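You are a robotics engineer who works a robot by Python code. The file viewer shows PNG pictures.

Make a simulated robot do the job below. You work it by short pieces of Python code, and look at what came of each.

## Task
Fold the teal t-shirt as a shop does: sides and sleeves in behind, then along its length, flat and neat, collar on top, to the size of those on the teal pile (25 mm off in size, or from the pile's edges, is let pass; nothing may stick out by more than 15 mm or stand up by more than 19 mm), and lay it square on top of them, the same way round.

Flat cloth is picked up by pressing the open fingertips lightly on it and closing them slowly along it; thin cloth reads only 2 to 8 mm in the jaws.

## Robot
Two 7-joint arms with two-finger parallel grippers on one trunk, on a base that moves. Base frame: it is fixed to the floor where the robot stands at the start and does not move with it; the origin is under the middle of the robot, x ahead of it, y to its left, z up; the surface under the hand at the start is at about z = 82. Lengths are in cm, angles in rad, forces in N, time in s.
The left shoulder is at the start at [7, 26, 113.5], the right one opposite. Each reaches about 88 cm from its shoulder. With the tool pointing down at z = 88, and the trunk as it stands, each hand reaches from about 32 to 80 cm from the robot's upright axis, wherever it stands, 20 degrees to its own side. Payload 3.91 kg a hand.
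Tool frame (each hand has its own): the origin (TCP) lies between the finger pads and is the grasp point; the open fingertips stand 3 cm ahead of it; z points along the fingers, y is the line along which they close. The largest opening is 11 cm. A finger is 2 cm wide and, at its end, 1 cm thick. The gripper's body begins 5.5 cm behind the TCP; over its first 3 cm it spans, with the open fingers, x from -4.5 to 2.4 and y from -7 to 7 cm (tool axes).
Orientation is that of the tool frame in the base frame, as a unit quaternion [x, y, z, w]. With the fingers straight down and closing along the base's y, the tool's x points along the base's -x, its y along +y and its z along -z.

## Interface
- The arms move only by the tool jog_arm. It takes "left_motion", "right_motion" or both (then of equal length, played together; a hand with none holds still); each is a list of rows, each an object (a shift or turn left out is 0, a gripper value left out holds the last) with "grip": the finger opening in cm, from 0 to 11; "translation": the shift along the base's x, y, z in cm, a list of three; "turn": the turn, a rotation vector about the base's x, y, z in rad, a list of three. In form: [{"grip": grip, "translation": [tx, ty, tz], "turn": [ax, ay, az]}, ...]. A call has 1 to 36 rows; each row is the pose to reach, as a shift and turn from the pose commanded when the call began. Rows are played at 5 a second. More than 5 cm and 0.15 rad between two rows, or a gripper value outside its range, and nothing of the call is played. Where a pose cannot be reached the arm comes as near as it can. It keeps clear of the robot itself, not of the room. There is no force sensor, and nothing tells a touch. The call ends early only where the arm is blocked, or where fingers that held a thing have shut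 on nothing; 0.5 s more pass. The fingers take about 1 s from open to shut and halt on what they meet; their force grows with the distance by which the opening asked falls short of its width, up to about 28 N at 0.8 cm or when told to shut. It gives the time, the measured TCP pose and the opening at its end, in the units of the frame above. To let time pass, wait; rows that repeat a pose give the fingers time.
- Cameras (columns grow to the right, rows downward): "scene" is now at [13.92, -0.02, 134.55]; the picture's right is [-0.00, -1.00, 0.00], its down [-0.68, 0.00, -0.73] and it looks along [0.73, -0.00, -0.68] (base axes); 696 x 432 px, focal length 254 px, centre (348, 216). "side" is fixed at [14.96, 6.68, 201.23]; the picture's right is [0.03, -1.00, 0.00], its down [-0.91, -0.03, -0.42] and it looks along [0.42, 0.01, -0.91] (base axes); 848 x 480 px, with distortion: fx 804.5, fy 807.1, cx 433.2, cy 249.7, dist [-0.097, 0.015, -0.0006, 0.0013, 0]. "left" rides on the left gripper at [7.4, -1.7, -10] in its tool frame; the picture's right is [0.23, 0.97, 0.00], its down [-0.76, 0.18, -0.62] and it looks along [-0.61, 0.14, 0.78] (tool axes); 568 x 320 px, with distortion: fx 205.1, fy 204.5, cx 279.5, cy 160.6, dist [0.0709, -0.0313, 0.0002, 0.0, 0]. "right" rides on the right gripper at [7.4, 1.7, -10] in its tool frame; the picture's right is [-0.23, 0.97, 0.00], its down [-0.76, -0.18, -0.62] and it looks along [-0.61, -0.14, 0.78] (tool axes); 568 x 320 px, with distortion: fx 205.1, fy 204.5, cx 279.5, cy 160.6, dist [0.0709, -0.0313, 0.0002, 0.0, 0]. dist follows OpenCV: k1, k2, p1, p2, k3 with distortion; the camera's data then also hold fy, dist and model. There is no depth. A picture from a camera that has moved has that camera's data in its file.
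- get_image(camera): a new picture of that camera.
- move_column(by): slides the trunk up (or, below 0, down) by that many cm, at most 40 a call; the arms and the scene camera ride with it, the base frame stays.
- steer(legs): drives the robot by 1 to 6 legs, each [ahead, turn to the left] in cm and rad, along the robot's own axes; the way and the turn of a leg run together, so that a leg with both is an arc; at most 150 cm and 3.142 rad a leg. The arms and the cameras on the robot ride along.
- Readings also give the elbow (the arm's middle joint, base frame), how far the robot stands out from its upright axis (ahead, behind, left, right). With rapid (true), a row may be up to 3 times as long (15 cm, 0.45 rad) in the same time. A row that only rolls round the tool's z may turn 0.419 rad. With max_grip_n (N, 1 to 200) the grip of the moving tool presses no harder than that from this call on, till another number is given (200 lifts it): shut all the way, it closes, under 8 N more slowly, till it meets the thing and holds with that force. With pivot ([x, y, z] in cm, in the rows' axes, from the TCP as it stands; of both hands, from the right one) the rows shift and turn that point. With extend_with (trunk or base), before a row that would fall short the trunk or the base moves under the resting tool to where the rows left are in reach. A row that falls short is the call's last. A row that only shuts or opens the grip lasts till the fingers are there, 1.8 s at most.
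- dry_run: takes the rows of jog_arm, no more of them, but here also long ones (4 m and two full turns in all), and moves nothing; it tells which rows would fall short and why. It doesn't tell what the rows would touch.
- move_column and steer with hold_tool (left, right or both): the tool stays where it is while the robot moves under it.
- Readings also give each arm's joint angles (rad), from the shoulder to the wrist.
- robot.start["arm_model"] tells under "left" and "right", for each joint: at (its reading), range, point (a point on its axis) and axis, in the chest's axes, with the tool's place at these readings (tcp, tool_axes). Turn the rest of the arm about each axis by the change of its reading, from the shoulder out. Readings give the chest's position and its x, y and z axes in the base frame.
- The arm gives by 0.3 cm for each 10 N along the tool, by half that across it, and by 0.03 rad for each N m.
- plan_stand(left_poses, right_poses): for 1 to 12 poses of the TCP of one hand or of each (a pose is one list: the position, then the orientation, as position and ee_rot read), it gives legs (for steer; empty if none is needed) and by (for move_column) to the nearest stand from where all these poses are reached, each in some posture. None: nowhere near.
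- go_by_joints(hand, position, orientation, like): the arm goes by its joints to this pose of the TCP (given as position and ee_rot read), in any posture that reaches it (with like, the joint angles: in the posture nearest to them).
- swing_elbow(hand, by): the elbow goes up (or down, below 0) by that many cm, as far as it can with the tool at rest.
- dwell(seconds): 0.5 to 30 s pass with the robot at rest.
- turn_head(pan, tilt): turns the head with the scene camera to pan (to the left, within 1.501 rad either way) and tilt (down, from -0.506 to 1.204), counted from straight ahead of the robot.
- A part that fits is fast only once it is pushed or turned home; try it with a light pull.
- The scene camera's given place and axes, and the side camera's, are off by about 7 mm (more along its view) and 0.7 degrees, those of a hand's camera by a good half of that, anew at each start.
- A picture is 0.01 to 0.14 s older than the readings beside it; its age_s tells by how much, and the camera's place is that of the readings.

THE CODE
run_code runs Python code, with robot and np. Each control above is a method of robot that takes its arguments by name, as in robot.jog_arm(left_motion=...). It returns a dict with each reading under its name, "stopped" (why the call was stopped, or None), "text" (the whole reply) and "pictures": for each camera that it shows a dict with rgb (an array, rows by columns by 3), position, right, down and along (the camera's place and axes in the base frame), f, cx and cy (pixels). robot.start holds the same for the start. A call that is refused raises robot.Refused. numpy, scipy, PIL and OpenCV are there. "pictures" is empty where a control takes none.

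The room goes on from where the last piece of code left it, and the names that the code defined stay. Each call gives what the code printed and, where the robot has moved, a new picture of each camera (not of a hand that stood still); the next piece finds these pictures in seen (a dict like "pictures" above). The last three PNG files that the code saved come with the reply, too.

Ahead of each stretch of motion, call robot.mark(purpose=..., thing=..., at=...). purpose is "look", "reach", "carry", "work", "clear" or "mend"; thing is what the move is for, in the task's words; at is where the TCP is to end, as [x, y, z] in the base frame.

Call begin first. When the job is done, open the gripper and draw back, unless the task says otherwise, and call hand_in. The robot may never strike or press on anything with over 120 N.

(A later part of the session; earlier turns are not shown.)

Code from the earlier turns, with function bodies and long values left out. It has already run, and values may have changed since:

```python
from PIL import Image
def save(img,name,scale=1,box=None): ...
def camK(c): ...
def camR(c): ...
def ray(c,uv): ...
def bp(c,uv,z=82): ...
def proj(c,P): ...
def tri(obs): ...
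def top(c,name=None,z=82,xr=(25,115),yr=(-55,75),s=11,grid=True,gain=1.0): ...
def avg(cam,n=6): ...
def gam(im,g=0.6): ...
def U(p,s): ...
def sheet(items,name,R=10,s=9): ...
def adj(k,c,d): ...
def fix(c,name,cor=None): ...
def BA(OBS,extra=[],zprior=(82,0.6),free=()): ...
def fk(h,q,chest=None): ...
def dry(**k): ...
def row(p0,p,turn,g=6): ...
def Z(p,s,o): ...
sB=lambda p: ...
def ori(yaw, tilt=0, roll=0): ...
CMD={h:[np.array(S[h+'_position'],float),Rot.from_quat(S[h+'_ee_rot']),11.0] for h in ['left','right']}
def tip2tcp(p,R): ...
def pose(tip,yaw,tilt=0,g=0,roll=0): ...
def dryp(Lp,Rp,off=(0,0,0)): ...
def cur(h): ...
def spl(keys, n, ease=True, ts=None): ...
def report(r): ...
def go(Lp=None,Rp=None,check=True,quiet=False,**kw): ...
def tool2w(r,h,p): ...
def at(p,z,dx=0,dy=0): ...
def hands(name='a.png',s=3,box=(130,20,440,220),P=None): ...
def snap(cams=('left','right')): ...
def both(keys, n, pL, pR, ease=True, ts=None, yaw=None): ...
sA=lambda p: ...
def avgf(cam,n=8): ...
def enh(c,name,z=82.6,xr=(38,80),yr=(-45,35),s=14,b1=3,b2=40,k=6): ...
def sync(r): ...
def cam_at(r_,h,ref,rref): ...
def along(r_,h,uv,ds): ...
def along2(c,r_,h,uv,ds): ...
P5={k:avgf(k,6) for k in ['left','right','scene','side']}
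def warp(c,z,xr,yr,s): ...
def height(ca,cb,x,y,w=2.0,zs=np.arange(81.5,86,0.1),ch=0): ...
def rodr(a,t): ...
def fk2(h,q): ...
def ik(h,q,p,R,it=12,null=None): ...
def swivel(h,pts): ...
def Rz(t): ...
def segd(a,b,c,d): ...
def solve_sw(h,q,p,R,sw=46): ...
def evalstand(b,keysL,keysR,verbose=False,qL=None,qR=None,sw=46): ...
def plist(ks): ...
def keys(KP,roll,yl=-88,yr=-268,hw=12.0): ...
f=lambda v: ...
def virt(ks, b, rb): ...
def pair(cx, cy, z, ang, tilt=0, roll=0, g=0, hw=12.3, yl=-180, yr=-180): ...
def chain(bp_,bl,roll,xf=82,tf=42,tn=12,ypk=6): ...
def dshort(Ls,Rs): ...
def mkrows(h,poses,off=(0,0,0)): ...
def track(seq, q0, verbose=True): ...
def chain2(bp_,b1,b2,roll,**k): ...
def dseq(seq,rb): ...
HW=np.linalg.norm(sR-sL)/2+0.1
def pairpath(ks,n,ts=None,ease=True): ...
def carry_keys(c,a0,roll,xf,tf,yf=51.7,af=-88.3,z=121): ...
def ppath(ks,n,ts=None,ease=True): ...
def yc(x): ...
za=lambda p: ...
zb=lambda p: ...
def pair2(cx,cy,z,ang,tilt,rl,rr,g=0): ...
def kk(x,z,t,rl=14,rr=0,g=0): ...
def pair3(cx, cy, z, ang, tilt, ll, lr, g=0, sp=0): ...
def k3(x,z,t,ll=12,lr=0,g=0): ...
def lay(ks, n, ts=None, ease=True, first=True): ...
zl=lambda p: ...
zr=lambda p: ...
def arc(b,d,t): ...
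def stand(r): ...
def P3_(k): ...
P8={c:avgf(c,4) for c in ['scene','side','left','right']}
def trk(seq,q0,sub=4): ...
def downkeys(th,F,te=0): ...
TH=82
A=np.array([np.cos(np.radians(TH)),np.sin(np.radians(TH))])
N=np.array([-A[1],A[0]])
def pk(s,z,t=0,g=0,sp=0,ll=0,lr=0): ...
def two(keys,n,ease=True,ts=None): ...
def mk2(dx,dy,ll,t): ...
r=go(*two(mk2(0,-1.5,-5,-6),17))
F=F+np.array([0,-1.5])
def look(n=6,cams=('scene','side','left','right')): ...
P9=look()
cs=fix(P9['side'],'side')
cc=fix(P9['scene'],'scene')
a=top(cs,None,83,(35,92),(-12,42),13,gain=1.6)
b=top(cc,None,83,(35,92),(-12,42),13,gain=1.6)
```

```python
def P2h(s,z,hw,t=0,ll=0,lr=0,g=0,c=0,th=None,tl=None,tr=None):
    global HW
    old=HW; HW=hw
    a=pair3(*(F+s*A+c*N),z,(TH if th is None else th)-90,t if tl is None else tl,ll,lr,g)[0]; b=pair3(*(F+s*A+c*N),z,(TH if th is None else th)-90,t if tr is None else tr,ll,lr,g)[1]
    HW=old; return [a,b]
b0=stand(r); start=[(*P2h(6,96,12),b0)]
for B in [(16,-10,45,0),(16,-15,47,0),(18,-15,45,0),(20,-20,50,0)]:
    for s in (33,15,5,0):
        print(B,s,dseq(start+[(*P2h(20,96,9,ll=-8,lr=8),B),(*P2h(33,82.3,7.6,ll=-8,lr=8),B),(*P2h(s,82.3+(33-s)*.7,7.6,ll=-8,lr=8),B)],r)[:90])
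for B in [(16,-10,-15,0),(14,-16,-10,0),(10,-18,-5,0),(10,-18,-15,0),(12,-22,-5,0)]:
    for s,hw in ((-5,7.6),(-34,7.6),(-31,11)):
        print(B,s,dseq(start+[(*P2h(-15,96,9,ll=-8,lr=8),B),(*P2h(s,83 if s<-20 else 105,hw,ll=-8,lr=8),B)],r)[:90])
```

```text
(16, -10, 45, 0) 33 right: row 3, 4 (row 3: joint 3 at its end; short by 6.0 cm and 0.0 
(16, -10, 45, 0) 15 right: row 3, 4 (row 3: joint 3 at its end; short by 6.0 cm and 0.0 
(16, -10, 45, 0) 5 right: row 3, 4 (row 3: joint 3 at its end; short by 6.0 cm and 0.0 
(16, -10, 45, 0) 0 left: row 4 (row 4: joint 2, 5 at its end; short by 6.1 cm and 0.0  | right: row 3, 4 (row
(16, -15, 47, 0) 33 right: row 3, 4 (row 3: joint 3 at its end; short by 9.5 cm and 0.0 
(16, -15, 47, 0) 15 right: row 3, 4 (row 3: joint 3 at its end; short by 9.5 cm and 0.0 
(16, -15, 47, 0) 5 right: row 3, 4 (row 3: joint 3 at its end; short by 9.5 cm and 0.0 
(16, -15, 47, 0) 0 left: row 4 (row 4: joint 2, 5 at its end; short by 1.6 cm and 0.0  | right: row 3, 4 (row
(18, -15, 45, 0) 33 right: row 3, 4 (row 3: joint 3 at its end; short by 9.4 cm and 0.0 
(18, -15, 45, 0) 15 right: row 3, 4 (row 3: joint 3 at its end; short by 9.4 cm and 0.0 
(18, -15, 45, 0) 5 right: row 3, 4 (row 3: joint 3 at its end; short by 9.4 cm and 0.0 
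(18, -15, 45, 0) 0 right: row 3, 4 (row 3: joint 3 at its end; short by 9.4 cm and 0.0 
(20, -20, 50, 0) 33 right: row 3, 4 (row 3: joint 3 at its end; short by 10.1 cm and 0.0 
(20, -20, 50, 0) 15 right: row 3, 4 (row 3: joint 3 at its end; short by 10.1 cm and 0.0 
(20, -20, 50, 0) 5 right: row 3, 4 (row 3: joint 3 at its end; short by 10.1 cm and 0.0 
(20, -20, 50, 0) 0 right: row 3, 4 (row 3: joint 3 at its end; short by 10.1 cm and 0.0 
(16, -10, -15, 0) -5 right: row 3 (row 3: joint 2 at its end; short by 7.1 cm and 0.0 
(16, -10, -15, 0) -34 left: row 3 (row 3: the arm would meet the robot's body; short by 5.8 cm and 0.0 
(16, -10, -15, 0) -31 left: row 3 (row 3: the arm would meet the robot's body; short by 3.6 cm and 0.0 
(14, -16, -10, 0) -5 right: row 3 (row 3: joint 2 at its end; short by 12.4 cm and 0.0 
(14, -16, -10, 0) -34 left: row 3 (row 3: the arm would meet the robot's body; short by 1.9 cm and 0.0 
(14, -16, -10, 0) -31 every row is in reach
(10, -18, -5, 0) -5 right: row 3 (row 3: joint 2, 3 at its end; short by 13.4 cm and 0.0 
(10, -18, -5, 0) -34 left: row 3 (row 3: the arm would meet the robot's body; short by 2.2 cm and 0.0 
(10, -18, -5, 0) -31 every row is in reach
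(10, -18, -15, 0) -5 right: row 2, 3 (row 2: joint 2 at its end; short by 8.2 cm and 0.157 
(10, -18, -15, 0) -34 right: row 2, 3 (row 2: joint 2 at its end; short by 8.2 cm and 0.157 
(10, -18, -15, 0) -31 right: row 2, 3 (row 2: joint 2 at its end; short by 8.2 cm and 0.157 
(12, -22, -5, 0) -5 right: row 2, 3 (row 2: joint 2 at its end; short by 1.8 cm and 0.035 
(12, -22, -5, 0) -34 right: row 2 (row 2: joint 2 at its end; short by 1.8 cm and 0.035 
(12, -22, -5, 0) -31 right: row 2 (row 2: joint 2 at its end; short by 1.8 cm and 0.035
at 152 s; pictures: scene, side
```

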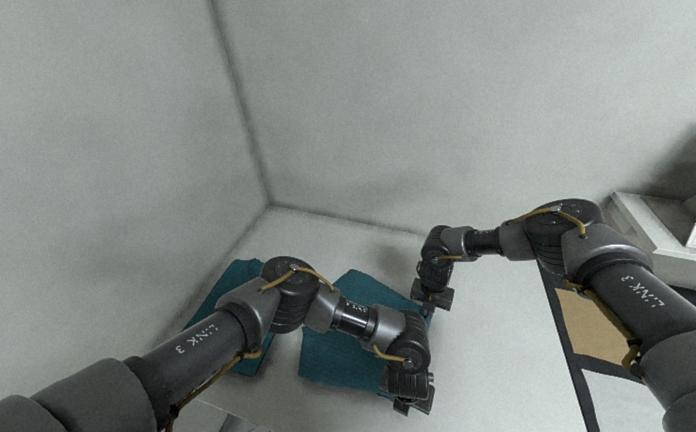

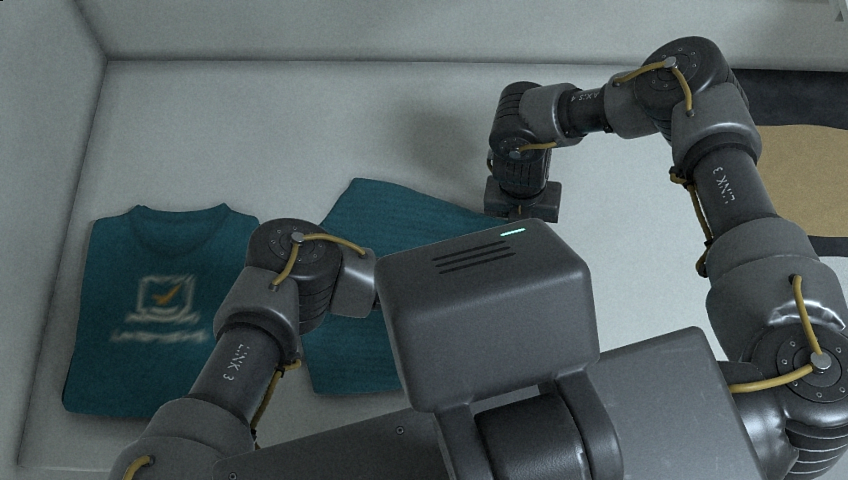

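```python
L0,R0c=cur('left'),cur('right')
o=[[(L0[0],L0[1],2.5),(R0c[0],R0c[1],2.5)]]
k=[P2h(1.5,89,12.3,-5,-5,0,g=4),P2h(12,96,13,0,0,-8,g=5),P2h(27,96,14,0,0,-18,g=5)]
CMD['left'][2]=CMD['right'][2]=2.5
Lp,Rp=two(k,12)
Lp=[o[0][0]]+Lp; Rp=[o[0][1]]+Rp
print(dshort(Lp,Rp))
for ll,lr in [(0,-25),(-5,-30)]:
    k=[P2h(1.5,89,12.3,-5,-5,0,g=4),P2h(12,96,13,0,0,lr/2,g=5),P2h(27,96,14,0,ll,lr,g=5)]
    print(dshort(*two(k,12)))
print(k[-1][0][0],k[-1][1][0])
```

```text
every row is in reach
every row is in reach
every row is in reach
[50.63 25.22 98.99] [77.14 21.5  98.6 ]
at 152 s; pictures: scene, side
```

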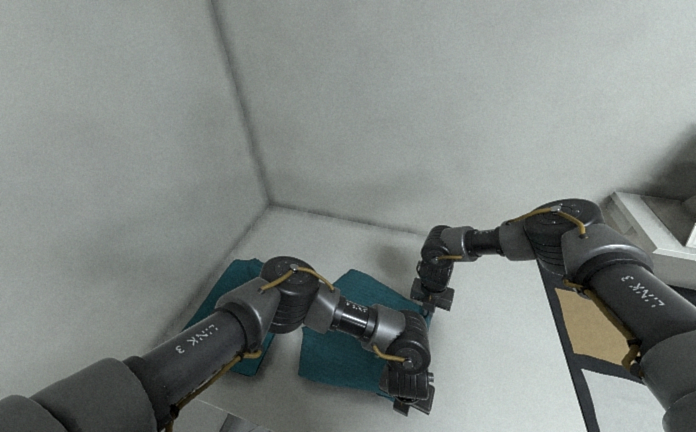

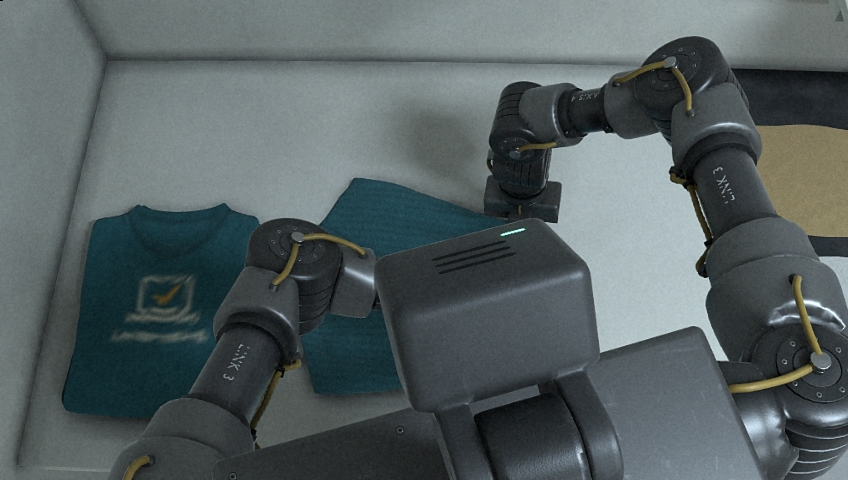

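```python
k=[P2h(1.5,89,12.3,-5,-5,0,g=4),P2h(14,95,13,0,0,-10,g=5),P2h(32,94,14,0,-3,-22,g=5)]
Lp,Rp=two(k,13)
Lp=[o[0][0]]+Lp; Rp=[o[0][1]]+Rp
t=dshort(Lp,Rp); print(t)
if 'every' not in t:
    k[-1]=P2h(28,95,14,0,-3,-22,g=5); Lp,Rp=two(k,13); Lp=[o[0][0]]+Lp; Rp=[o[0][1]]+Rp
robot.mark(purpose='mend',thing='teal t-shirt: go to its shoulders to open the top half',at=[52,27,86])
r=go(Lp,Rp)
P10=look()
hands('a.png',s=1.6,box=(0,0,568,320),P=P10)
```

```text
right: row 14 (row 14: the arm would meet the robot's body; short by 1.1 cm and 0.017 
t 156.0 stopped None
left tcp [50.91 26.17 97.87] tip [51.05 26.15 94.87] err [ 0.03 -0.03 -0.13] rot [-0.01  0.24  0.08] g 4.96 q [1.468, 0.293, -2.042, 2.019, -1.136, -0.344, -0.347] elbow [47.7, 47.6, 134.2]
right tcp [77.74 22.36 97.68] tip [78.84 22.21 94.89] err [ 0.09 -0.08 -0.1 ] rot [ 0.18  0.27 -0.03] g 4.96 q [1.377, -0.339, -2.086, 0.607, -1.124, -0.127, -0.063] elbow [59.2, 3.8, 131.2]
base [16.76, 1.47, 0.326] chest [17.04, 1.36, 139.38] out [68.0, 28.0, 41.0, 33.0]
at 156 s; pictures: scene, right, left, side, a.png
```

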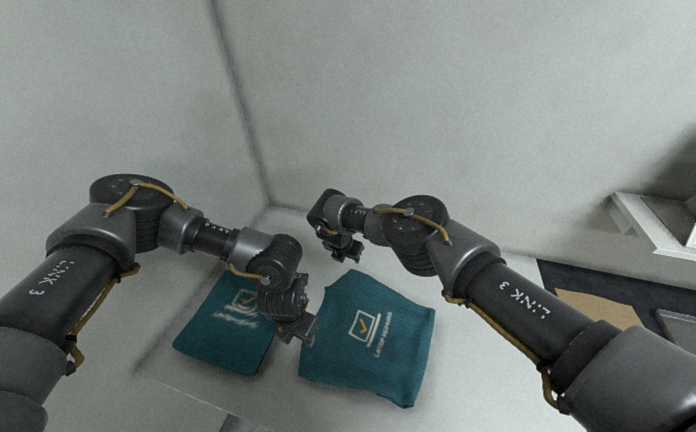

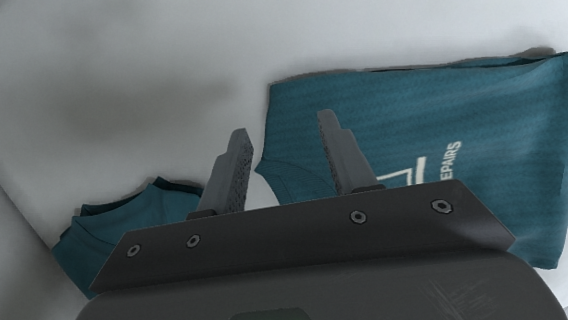

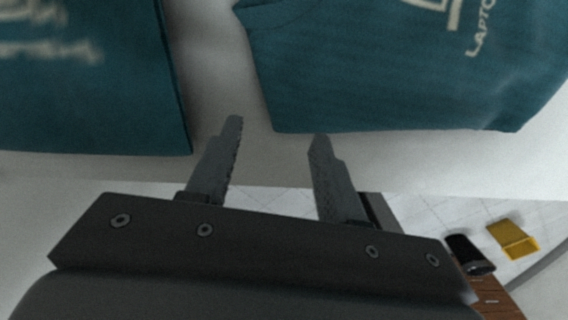

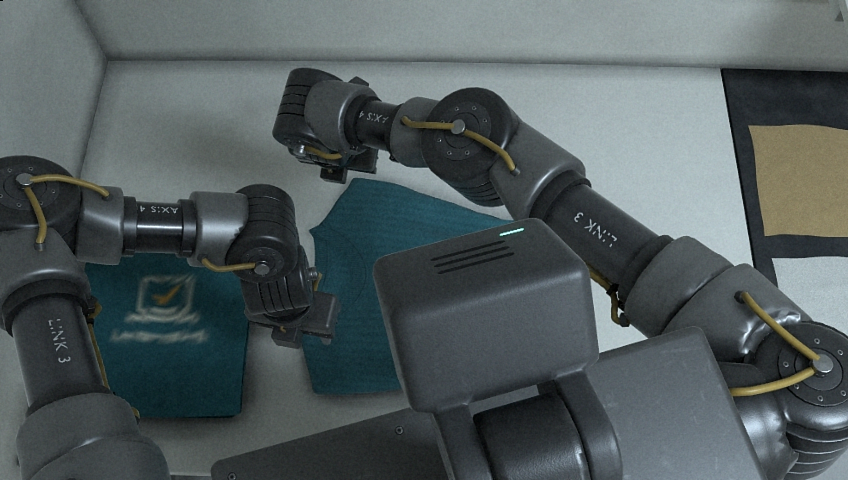

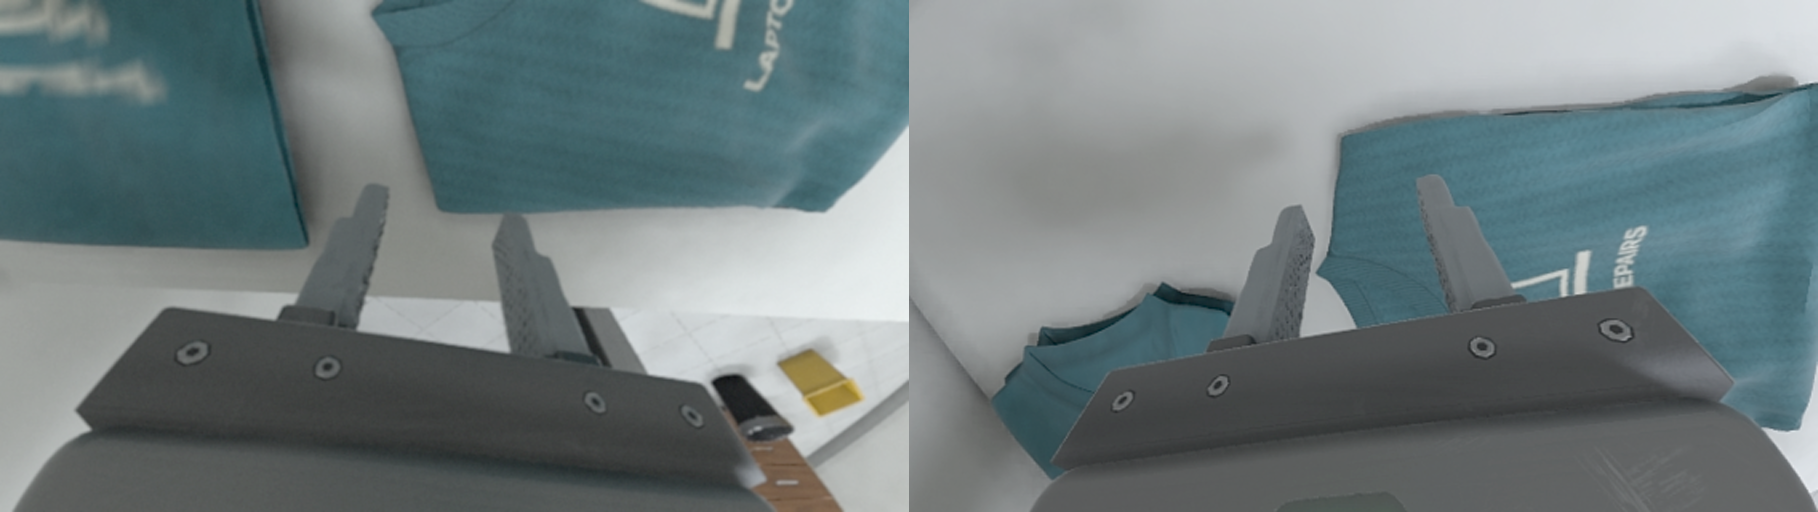

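```python
cs=fix(P10['side'],'side'); cc=fix(P10['scene'],'scene'); cr=fix(P10['right'],'right'); cl=fix(P10['left'],'left')
a=top(cc,None,83,(38,90),(-14,40),14,gain=1.7); b=top(cr,None,83,(38,90),(-14,40),14,gain=1.7); c_=top(cl,None,83,(38,90),(-14,40),14,gain=1.7); d=top(cs,None,83,(38,90),(-14,40),14,gain=1.7)
Image.fromarray(np.vstack([np.hstack([a,b]),np.hstack([c_,d])])).save('a.png')
save(gam(P10['right']['rgb'],0.5),'b.png',5,(240,30,568,200))
save(gam(P10['left']['rgb'],0.5),'c.png',5,(220,0,568,160))
```

```text
at 156 s; pictures: a.png, b.png, c.png
```

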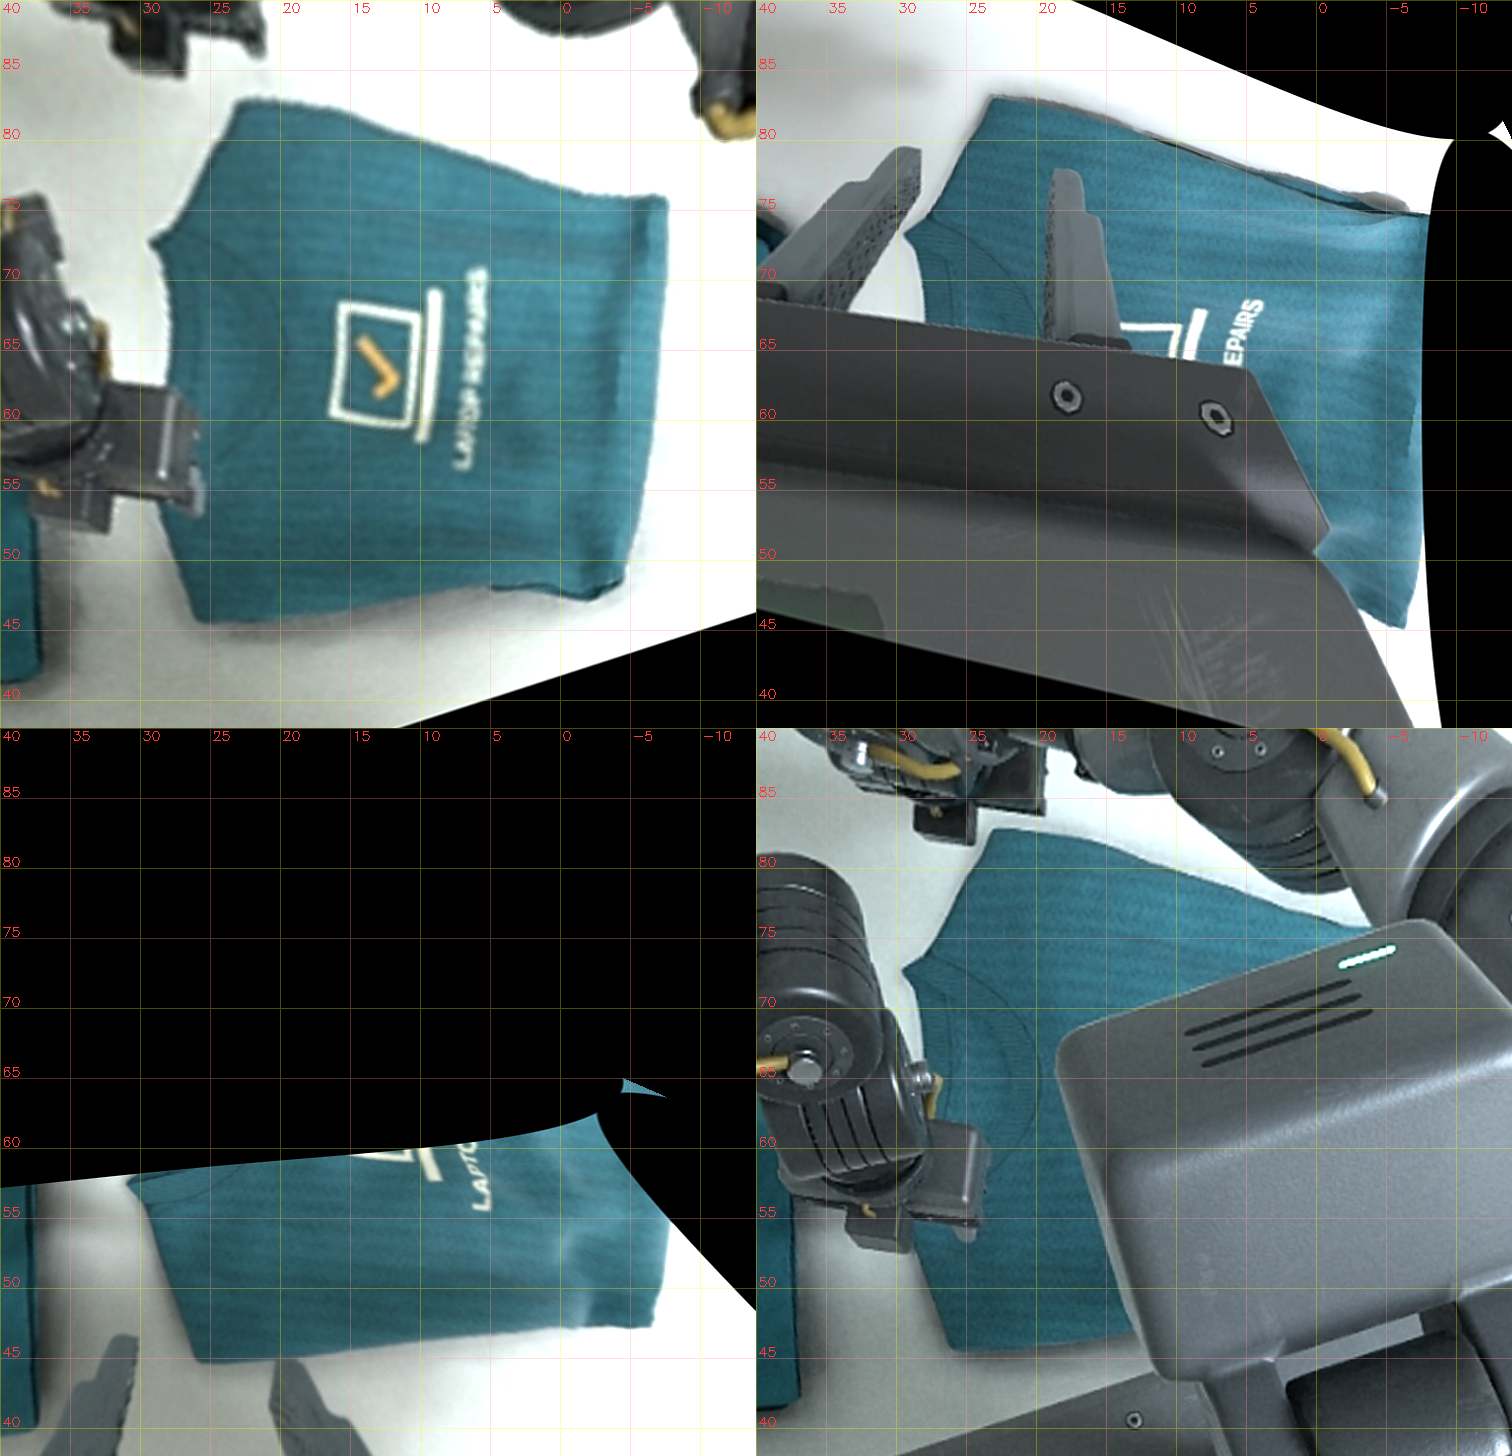

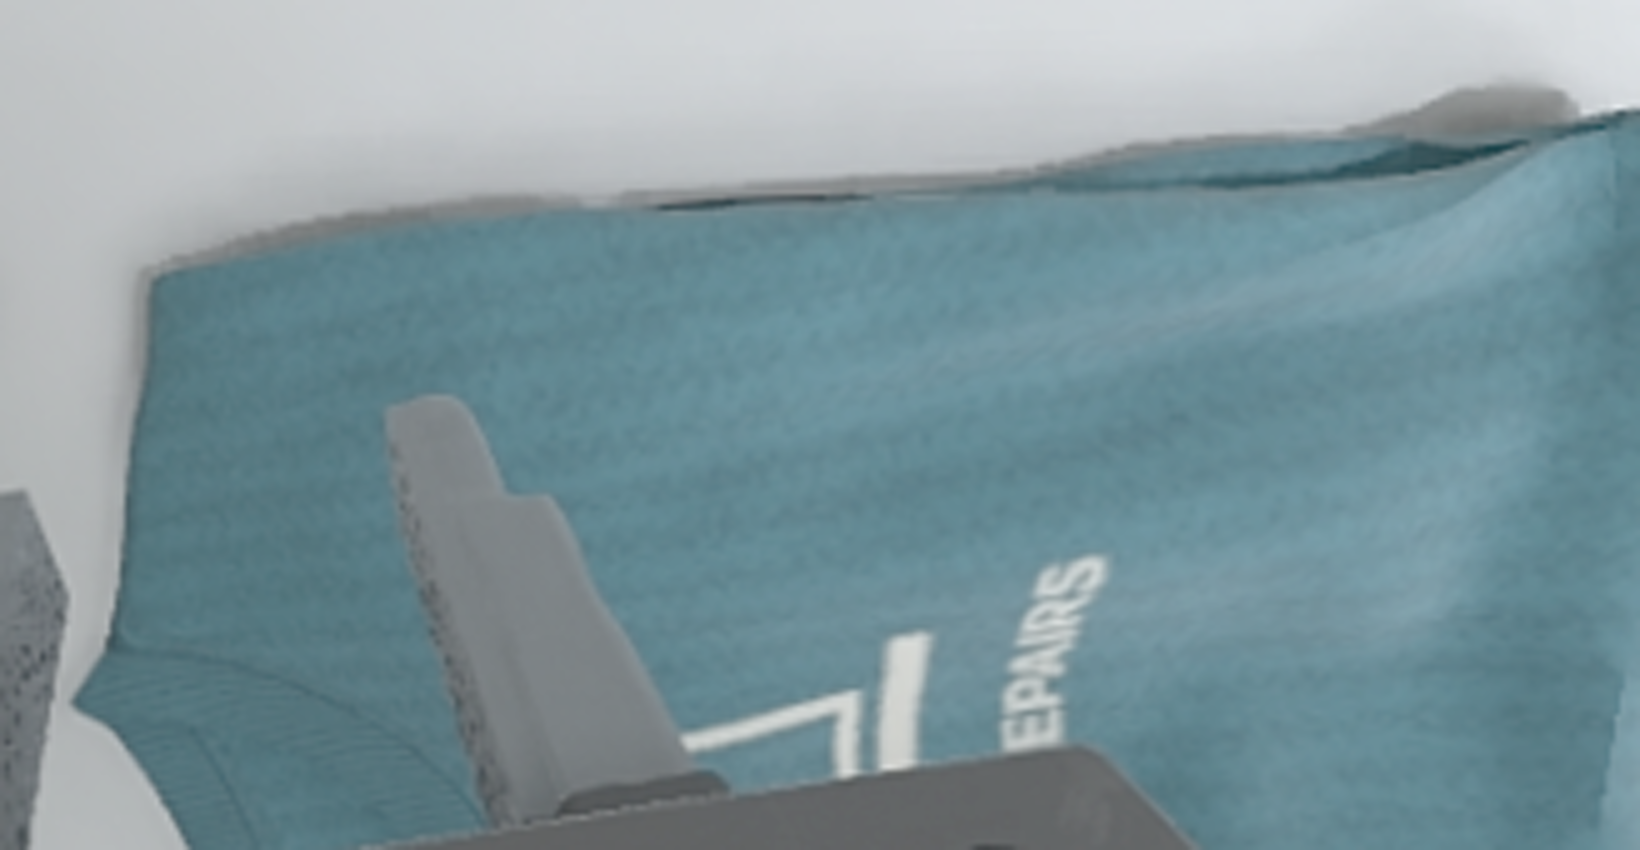

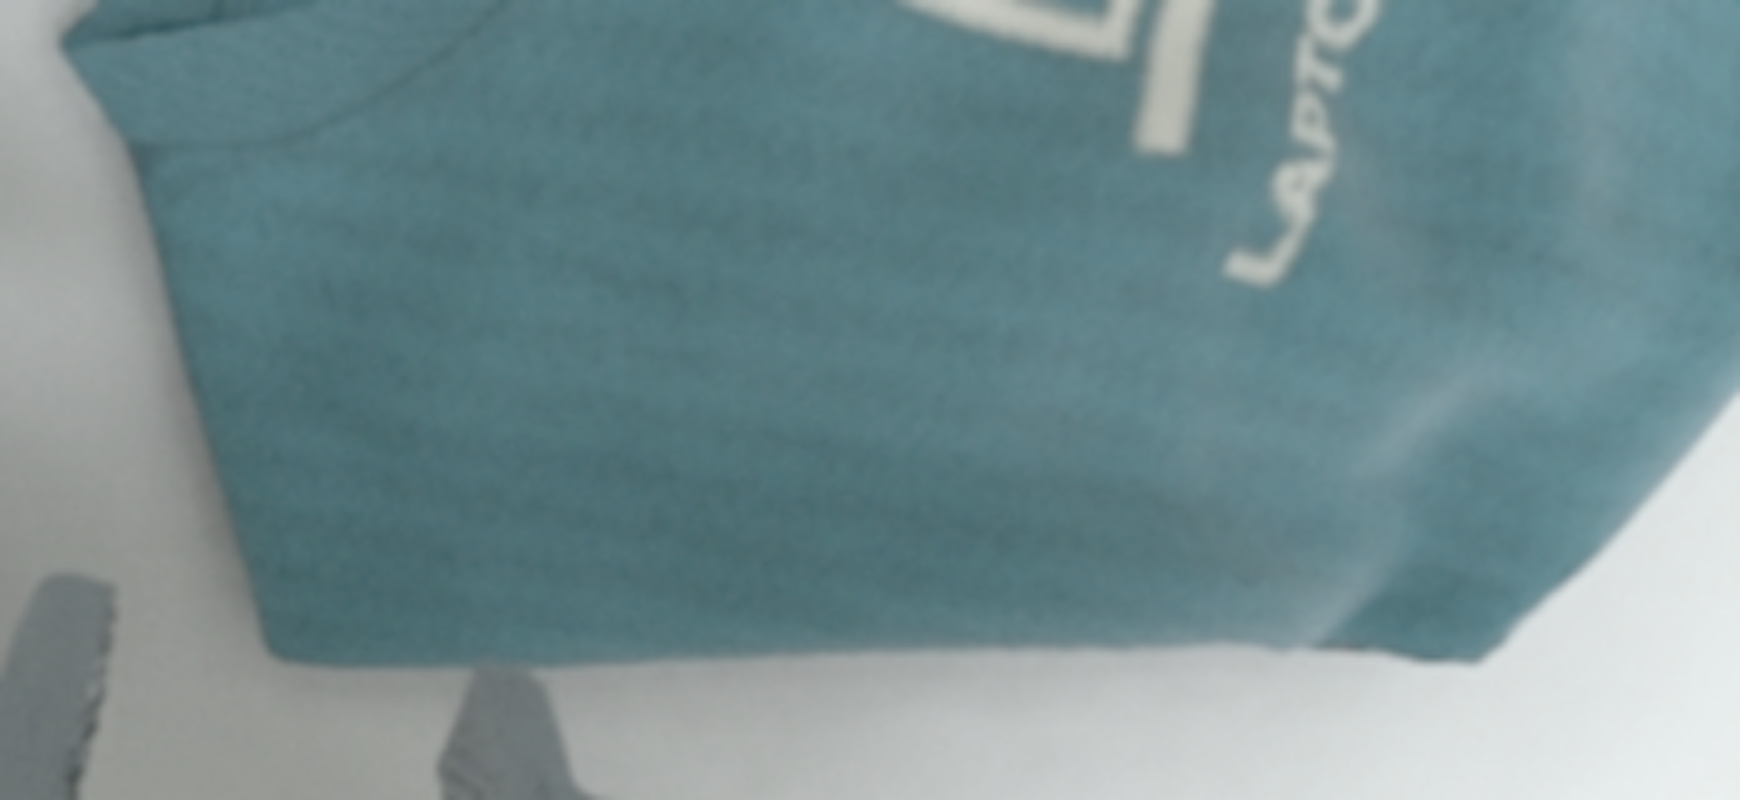

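```python
def w2px(c,x,y,z=83): return proj(c,np.array([[x,y,z]],float))[0]
def rect2w(px,py,x1=90,y1=40,s=14): return (x1-py/s,y1-px/s)
def t3(**kw):
    C={'cs':cs,'cc':cc,'cr':cr,'cl':cl}
    p,res=tri([(C[k],w2px(C[k],*v)) for k,v in kw.items()]); return p.round(2),[x.tolist() for x in res]
print('far corner',t3(cc=rect2w(238,101),cr=rect2w(993-756,97),cs=rect2w(993-756,830-728)))
print('far tip',t3(cc=rect2w(149,243),cr=rect2w(903-756,234),cs=rect2w(902-756,970-728)))
print('near corner',t3(cc=rect2w(198,621),cl=rect2w(197,1361-728),cs=rect2w(950-756,1350-728)))
print('bar end far',t3(cc=rect2w(436,290),cr=rect2w(1200-756,311)))
print('bar end near',t3(cc=rect2w(421,442),cl=rect2w(435,1181-728)))
print('L',t3(cc=rect2w(468,467),cl=rect2w(489,1207-728)))
print('fold near',t3(cc=rect2w(622,580),cl=rect2w(652,1326-728),cr=rect2w(1404-756,628)))
print(cr['position'],cl['position'],cc['position'])
g=P10['right']['rgb'].astype(float)
save(np.clip(g*2.2,0,255).astype(np.uint8),'b.png',9,(255,45,440,115))
g=P10['scene']['rgb'].astype(float)
save(np.clip(g*1.6,0,255).astype(np.uint8),'a.png',9,(285,255,450,420))
```

```text
far corner (array([83.11, 23.14, 82.43]), [[-0.1, 0.1], [-0.0, 0.1], [0.1, -0.4]])
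far tip (array([73.08, 29.69, 82.24]), [[-0.2, -0.1], [0.4, -0.2], [0.2, 0.0]])
near corner (array([45.36, 25.86, 83.94]), [[-1.0, 0.0], [0.8, -0.5], [0.9, -0.2]])
bar end far (array([68.51,  8.86, 84.46]), [[-0.2, 0.1], [0.6, -0.4]])
bar end near (array([57.77,  9.9 , 84.46]), [[-0.3, 0.4], [1.4, -1.2]])
L (array([55.98,  6.57, 84.77]), [[-0.1, 0.2], [0.6, -0.5]])
fold near (array([48.06, -4.12, 85.04]), [[-0.2, 0.0], [1.4, 0.9], [-1.2, -0.9]])
[ 80.78  20.19 110.04] [ 57.96  26.8  108.  ] [ 29.92   5.51 160.6 ]
at 156 s; pictures: b.png, a.png
```

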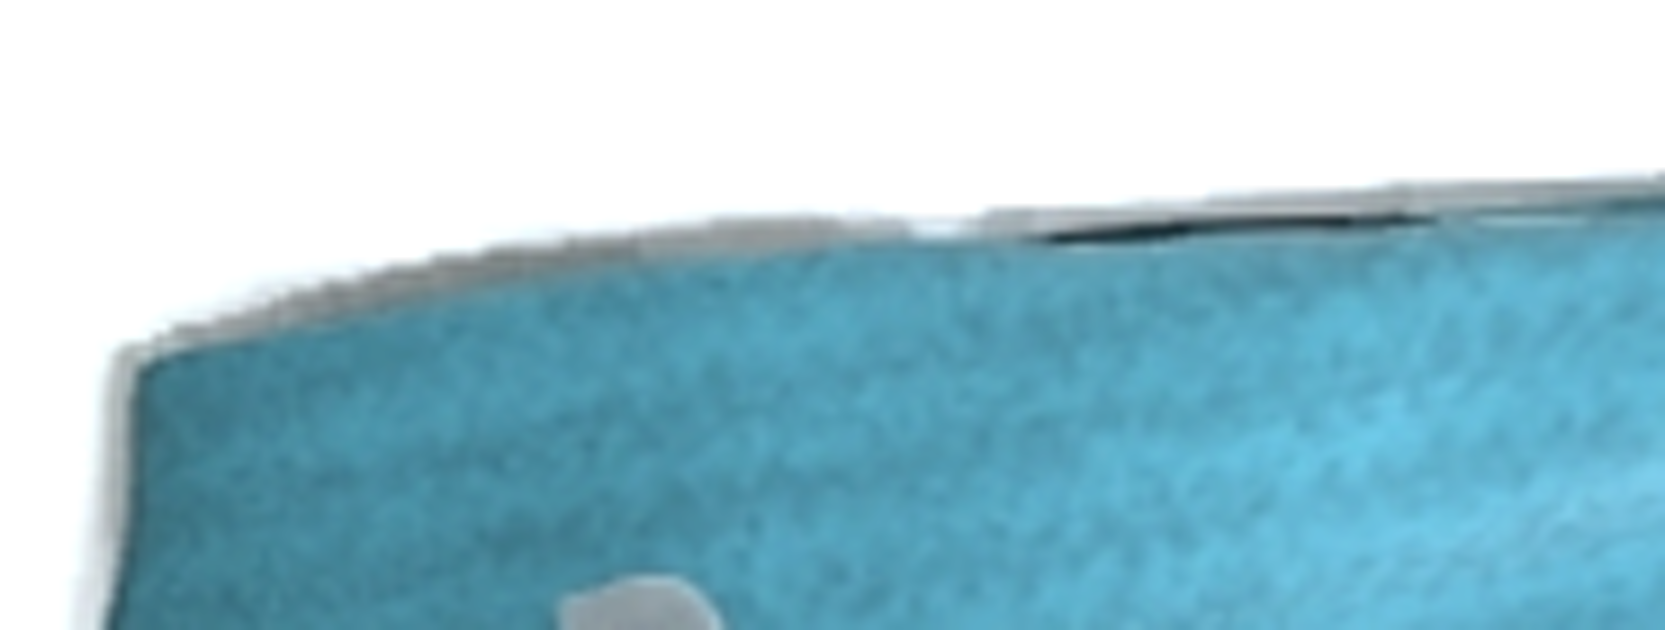

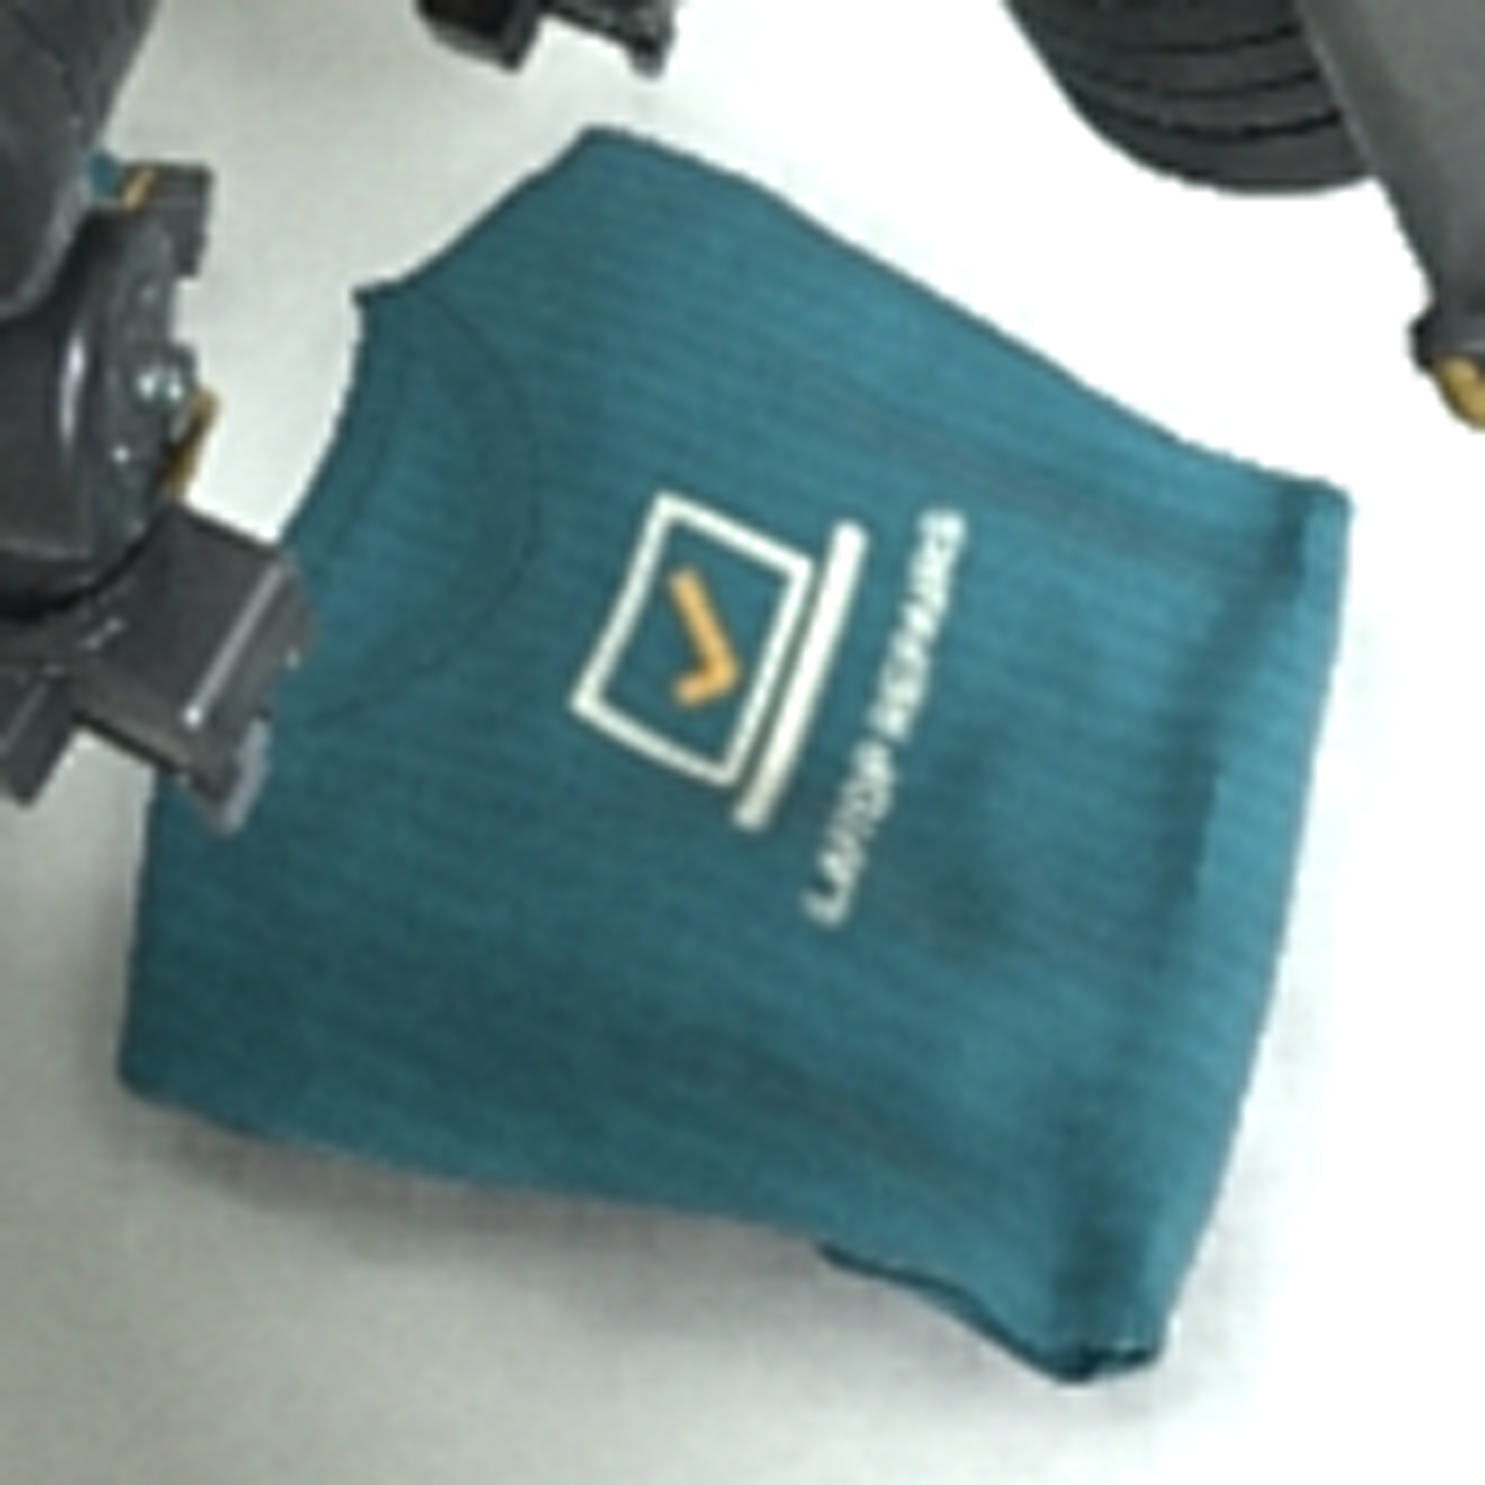

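```python
b0=stand(r)
def tryseq(keys):
    return dseq([(*k,B) for k,B in keys],r)[:200]
c0=0.0
for dz in (0,-10,-16):
  for H3,H2,H1 in [((18,-16,45),(13,-19.5,18),(7,-20,-8)),((20,-13,42),(14,-17,15),(7,-17,-12))]:
    H3,H2,H1=[h+(dz,) for h in (H3,H2,H1)]
    for lr in (0,-15):
        keys=[(P2h(24,98,13,lr=-10),b0),(P2h(25,92,16,lr=lr),H3),(P2h(26,82.3,17.5,lr=lr),H3),(P2h(18,96,16.5,lr=lr),H3),(P2h(8,103,16.5,lr=lr),H3),(P2h(8,103,16.5,lr=lr),H2),
          (P2h(-5,107,16.5,lr=lr),H2),(P2h(-16,101,16.5,lr=lr),H2),(P2h(-16,101,16.5,lr=lr-8),H1),(P2h(-26,91,17.5,lr=lr-8),H1),(P2h(-33,83.5,17.5,lr=lr-8),H1)]
        print(dz,H3,lr,tryseq(keys))
```

```text
0 (18, -16, 45, 0) 0 right: row 3, 4, 6, 9, 10, 11 (row 3: the arm is stretched; short by 6.3 cm and 0.0 
0 (18, -16, 45, 0) -15 right: row 3, 6 (row 3: the arm is stretched; short by 2.8 cm and 0.0 
0 (20, -13, 42, 0) 0 left: row 10, 11 (row 10: the arm would meet the other arm; short by 1.6 cm and 0.0  | right: row 3, 5, 6, 7, 8, 9, 10, 11 (row 3: the arm is stretched; short by 3.1 cm and 0.0 
0 (20, -13, 42, 0) -15 right: row 5, 6, 7, 8, 9 (row 5: joint 6 at its end; short by 5.9 cm and 0.0 
-10 (18, -16, 45, -10) 0 left: row 8, 11 (row 8: the arm would meet the other arm; short by 1.6 cm and 0.0  | right: row 4, 5, 6, 7, 8, 9, 10 (row 4: joint 6 at its end; short by 3.6 cm and 0.0 
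-10 (18, -16, 45, -10) -15 every row is in reach
-10 (20, -13, 42, -10) 0 right: row 6, 9, 10, 11 (row 6: joint 2, 3 at its end; short by 2.3 cm and 0.035 
-10 (20, -13, 42, -10) -15 every row is in reach
-16 (18, -16, 45, -16) 0 left: row 11 (row 11: the arm would meet the other arm; short by 3.1 cm and 0.0  | right: row 4, 5, 6, 7, 8, 9, 10 (row 4: joint 6 at its end; short by 7.6 cm and 0.0 
-16 (18, -16, 45, -16) -15 right: row 6 (row 6: the arm would meet the robot's body; short by 0.4 cm and 0.0 
-16 (20, -13, 42, -16) 0 right: row 6, 9, 10 (row 6: joint 2, 3 at its end; short by 2.8 cm and 0.035 
-16 (20, -13, 42, -16) -15 every row is in reach
at 156 s; pictures: scene, side
```

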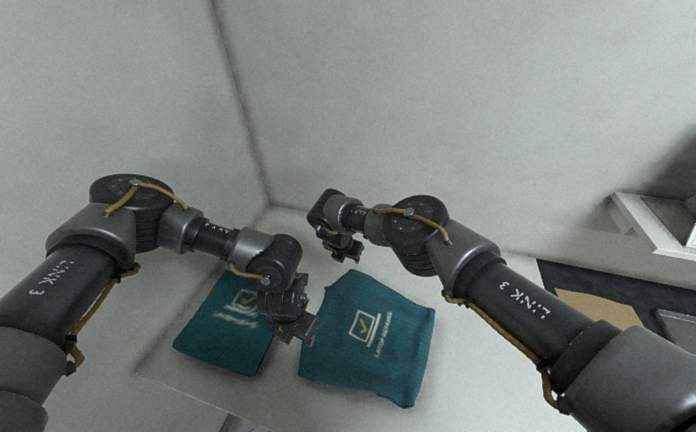

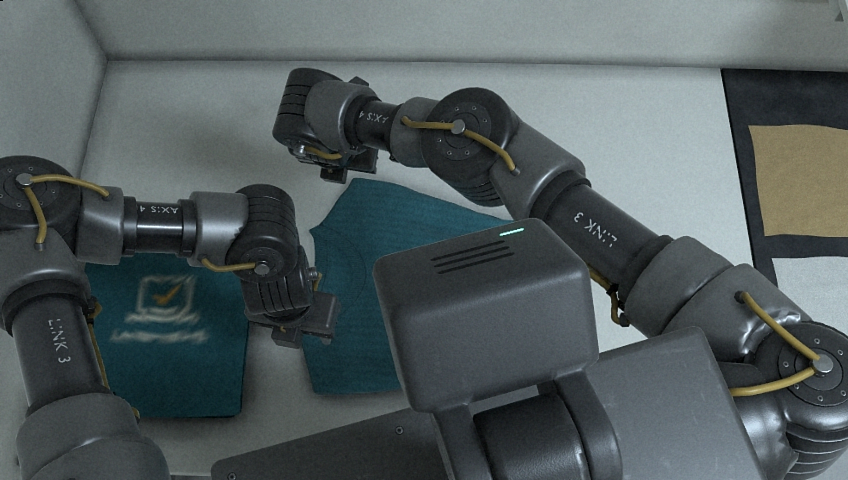

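```python
c9=fix(P9['left'],'left')
for nm,uv in [('yellow',(515,240)),('black',(470,255)),('wood',(490,295)),('wood2',(460,268))]:
    print(nm,bp(cl,[uv],0).round(0),bp(cl,[uv],20).round(0),bp(cl,[uv],40).round(0))
print(list(robot.start['pictures'].keys()))
a=top(cl,None,0,(-60,70),(-130,30),5,gain=1.3)
st=robot.start['pictures']
b=top(fix(st['right'],'right'),None,0,(-60,70),(-130,30),5,gain=1.3)
c_=top(fix(P8['right'],'right'),None,0,(-60,70),(-130,30),5,gain=1.3)
d=top(fix(P5['right'],'right'),None,0,(-60,70),(-130,30),5,gain=1.3) if 'right' in P5 else a
Image.fromarray(np.vstack([np.hstack([a,b]),np.hstack([c_,d])])).save('a.png')
```

```text
yellow [[ -90. -199.    0.]] [[ -62. -157.   20.]] [[ -35. -115.   40.]]
black [[-116. -173.    0.]] [[ -84. -136.   20.]] [[-52. -99.  40.]]
wood [[-199. -254.    0.]] [[-152. -202.   20.]] [[-104. -150.   40.]]
wood2 [[-140. -178.    0.]] [[-103. -140.   20.]] [[ -67. -102.   40.]]
['scene', 'right', 'left', 'side']
at 156 s; pictures: a.png
```

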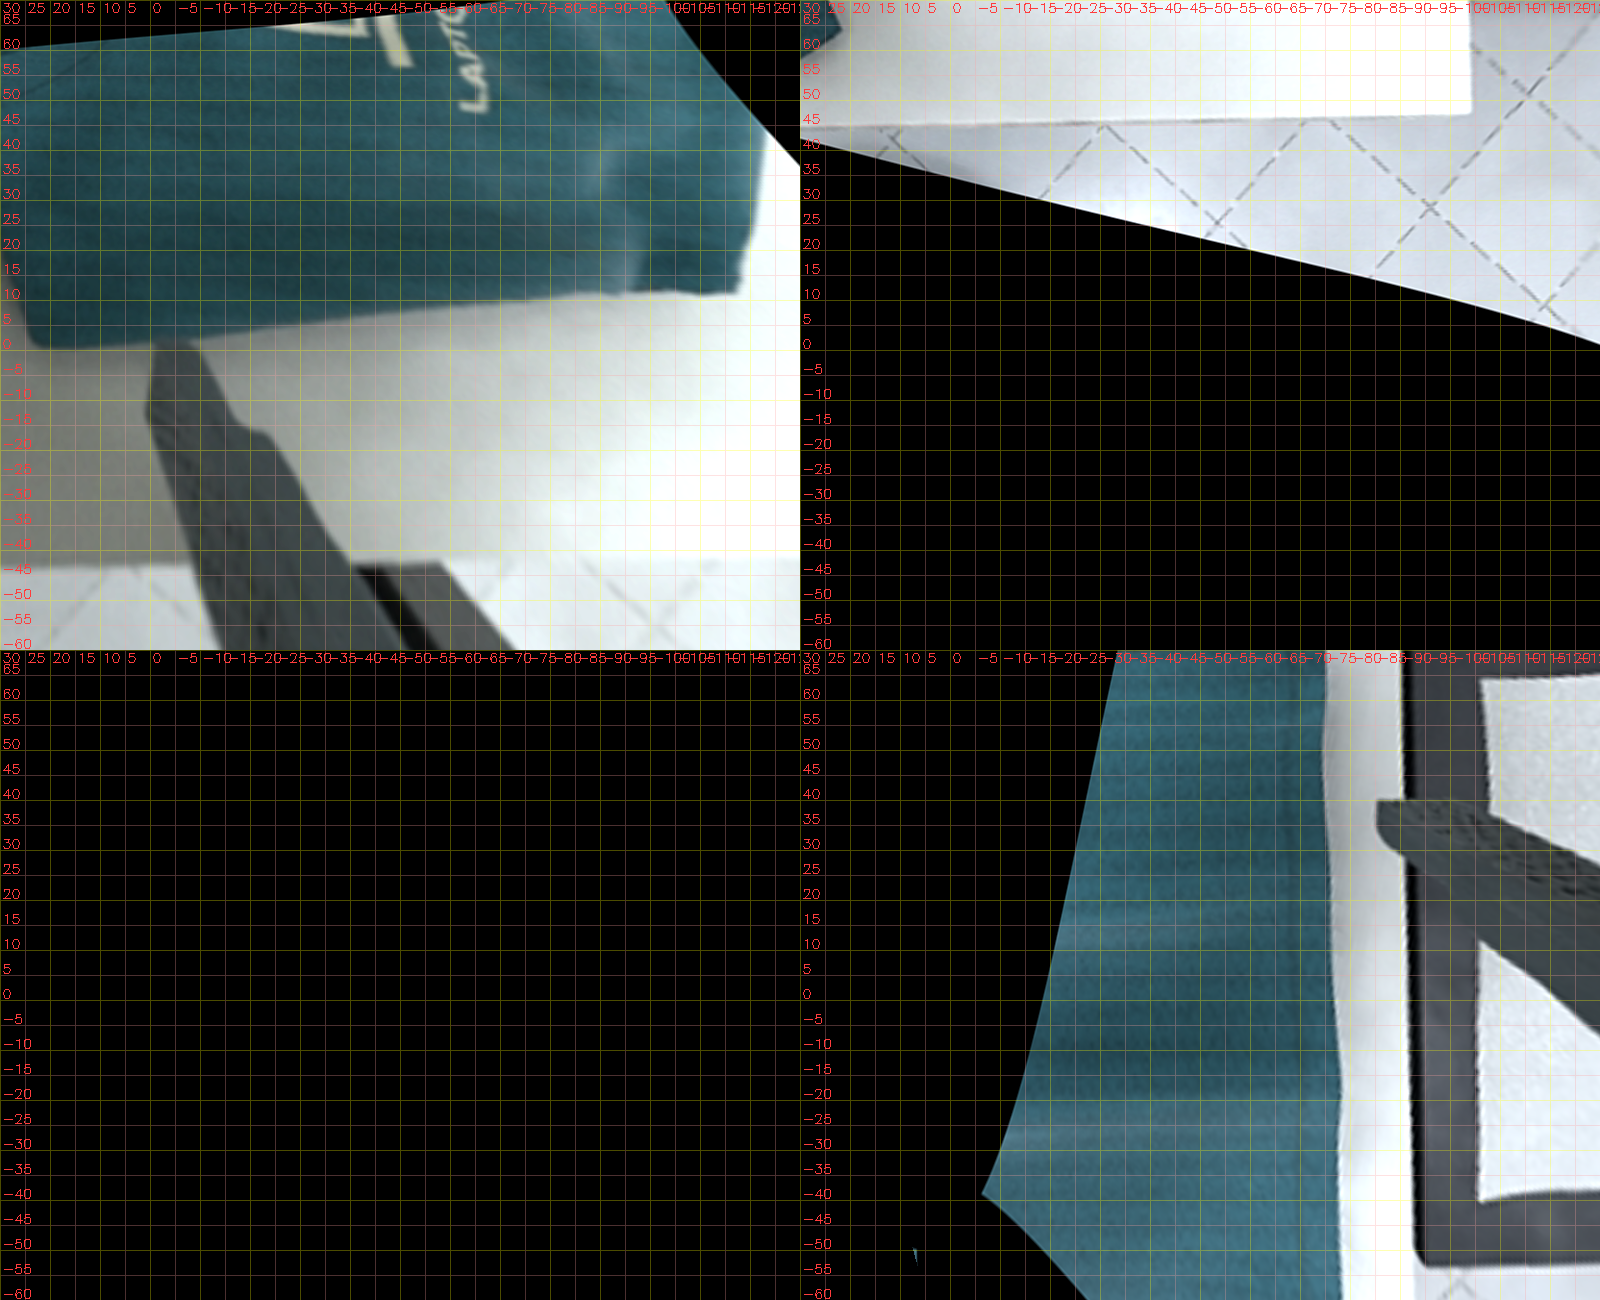

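```python
save(gam(st['scene']['rgb'],0.7),'a.png',2.2)
save(np.vstack([gam(st['right']['rgb'],0.7),gam(P9['left']['rgb'],0.7)]),'b.png',2)
```

```text
at 156 s; pictures: a.png, b.png
```

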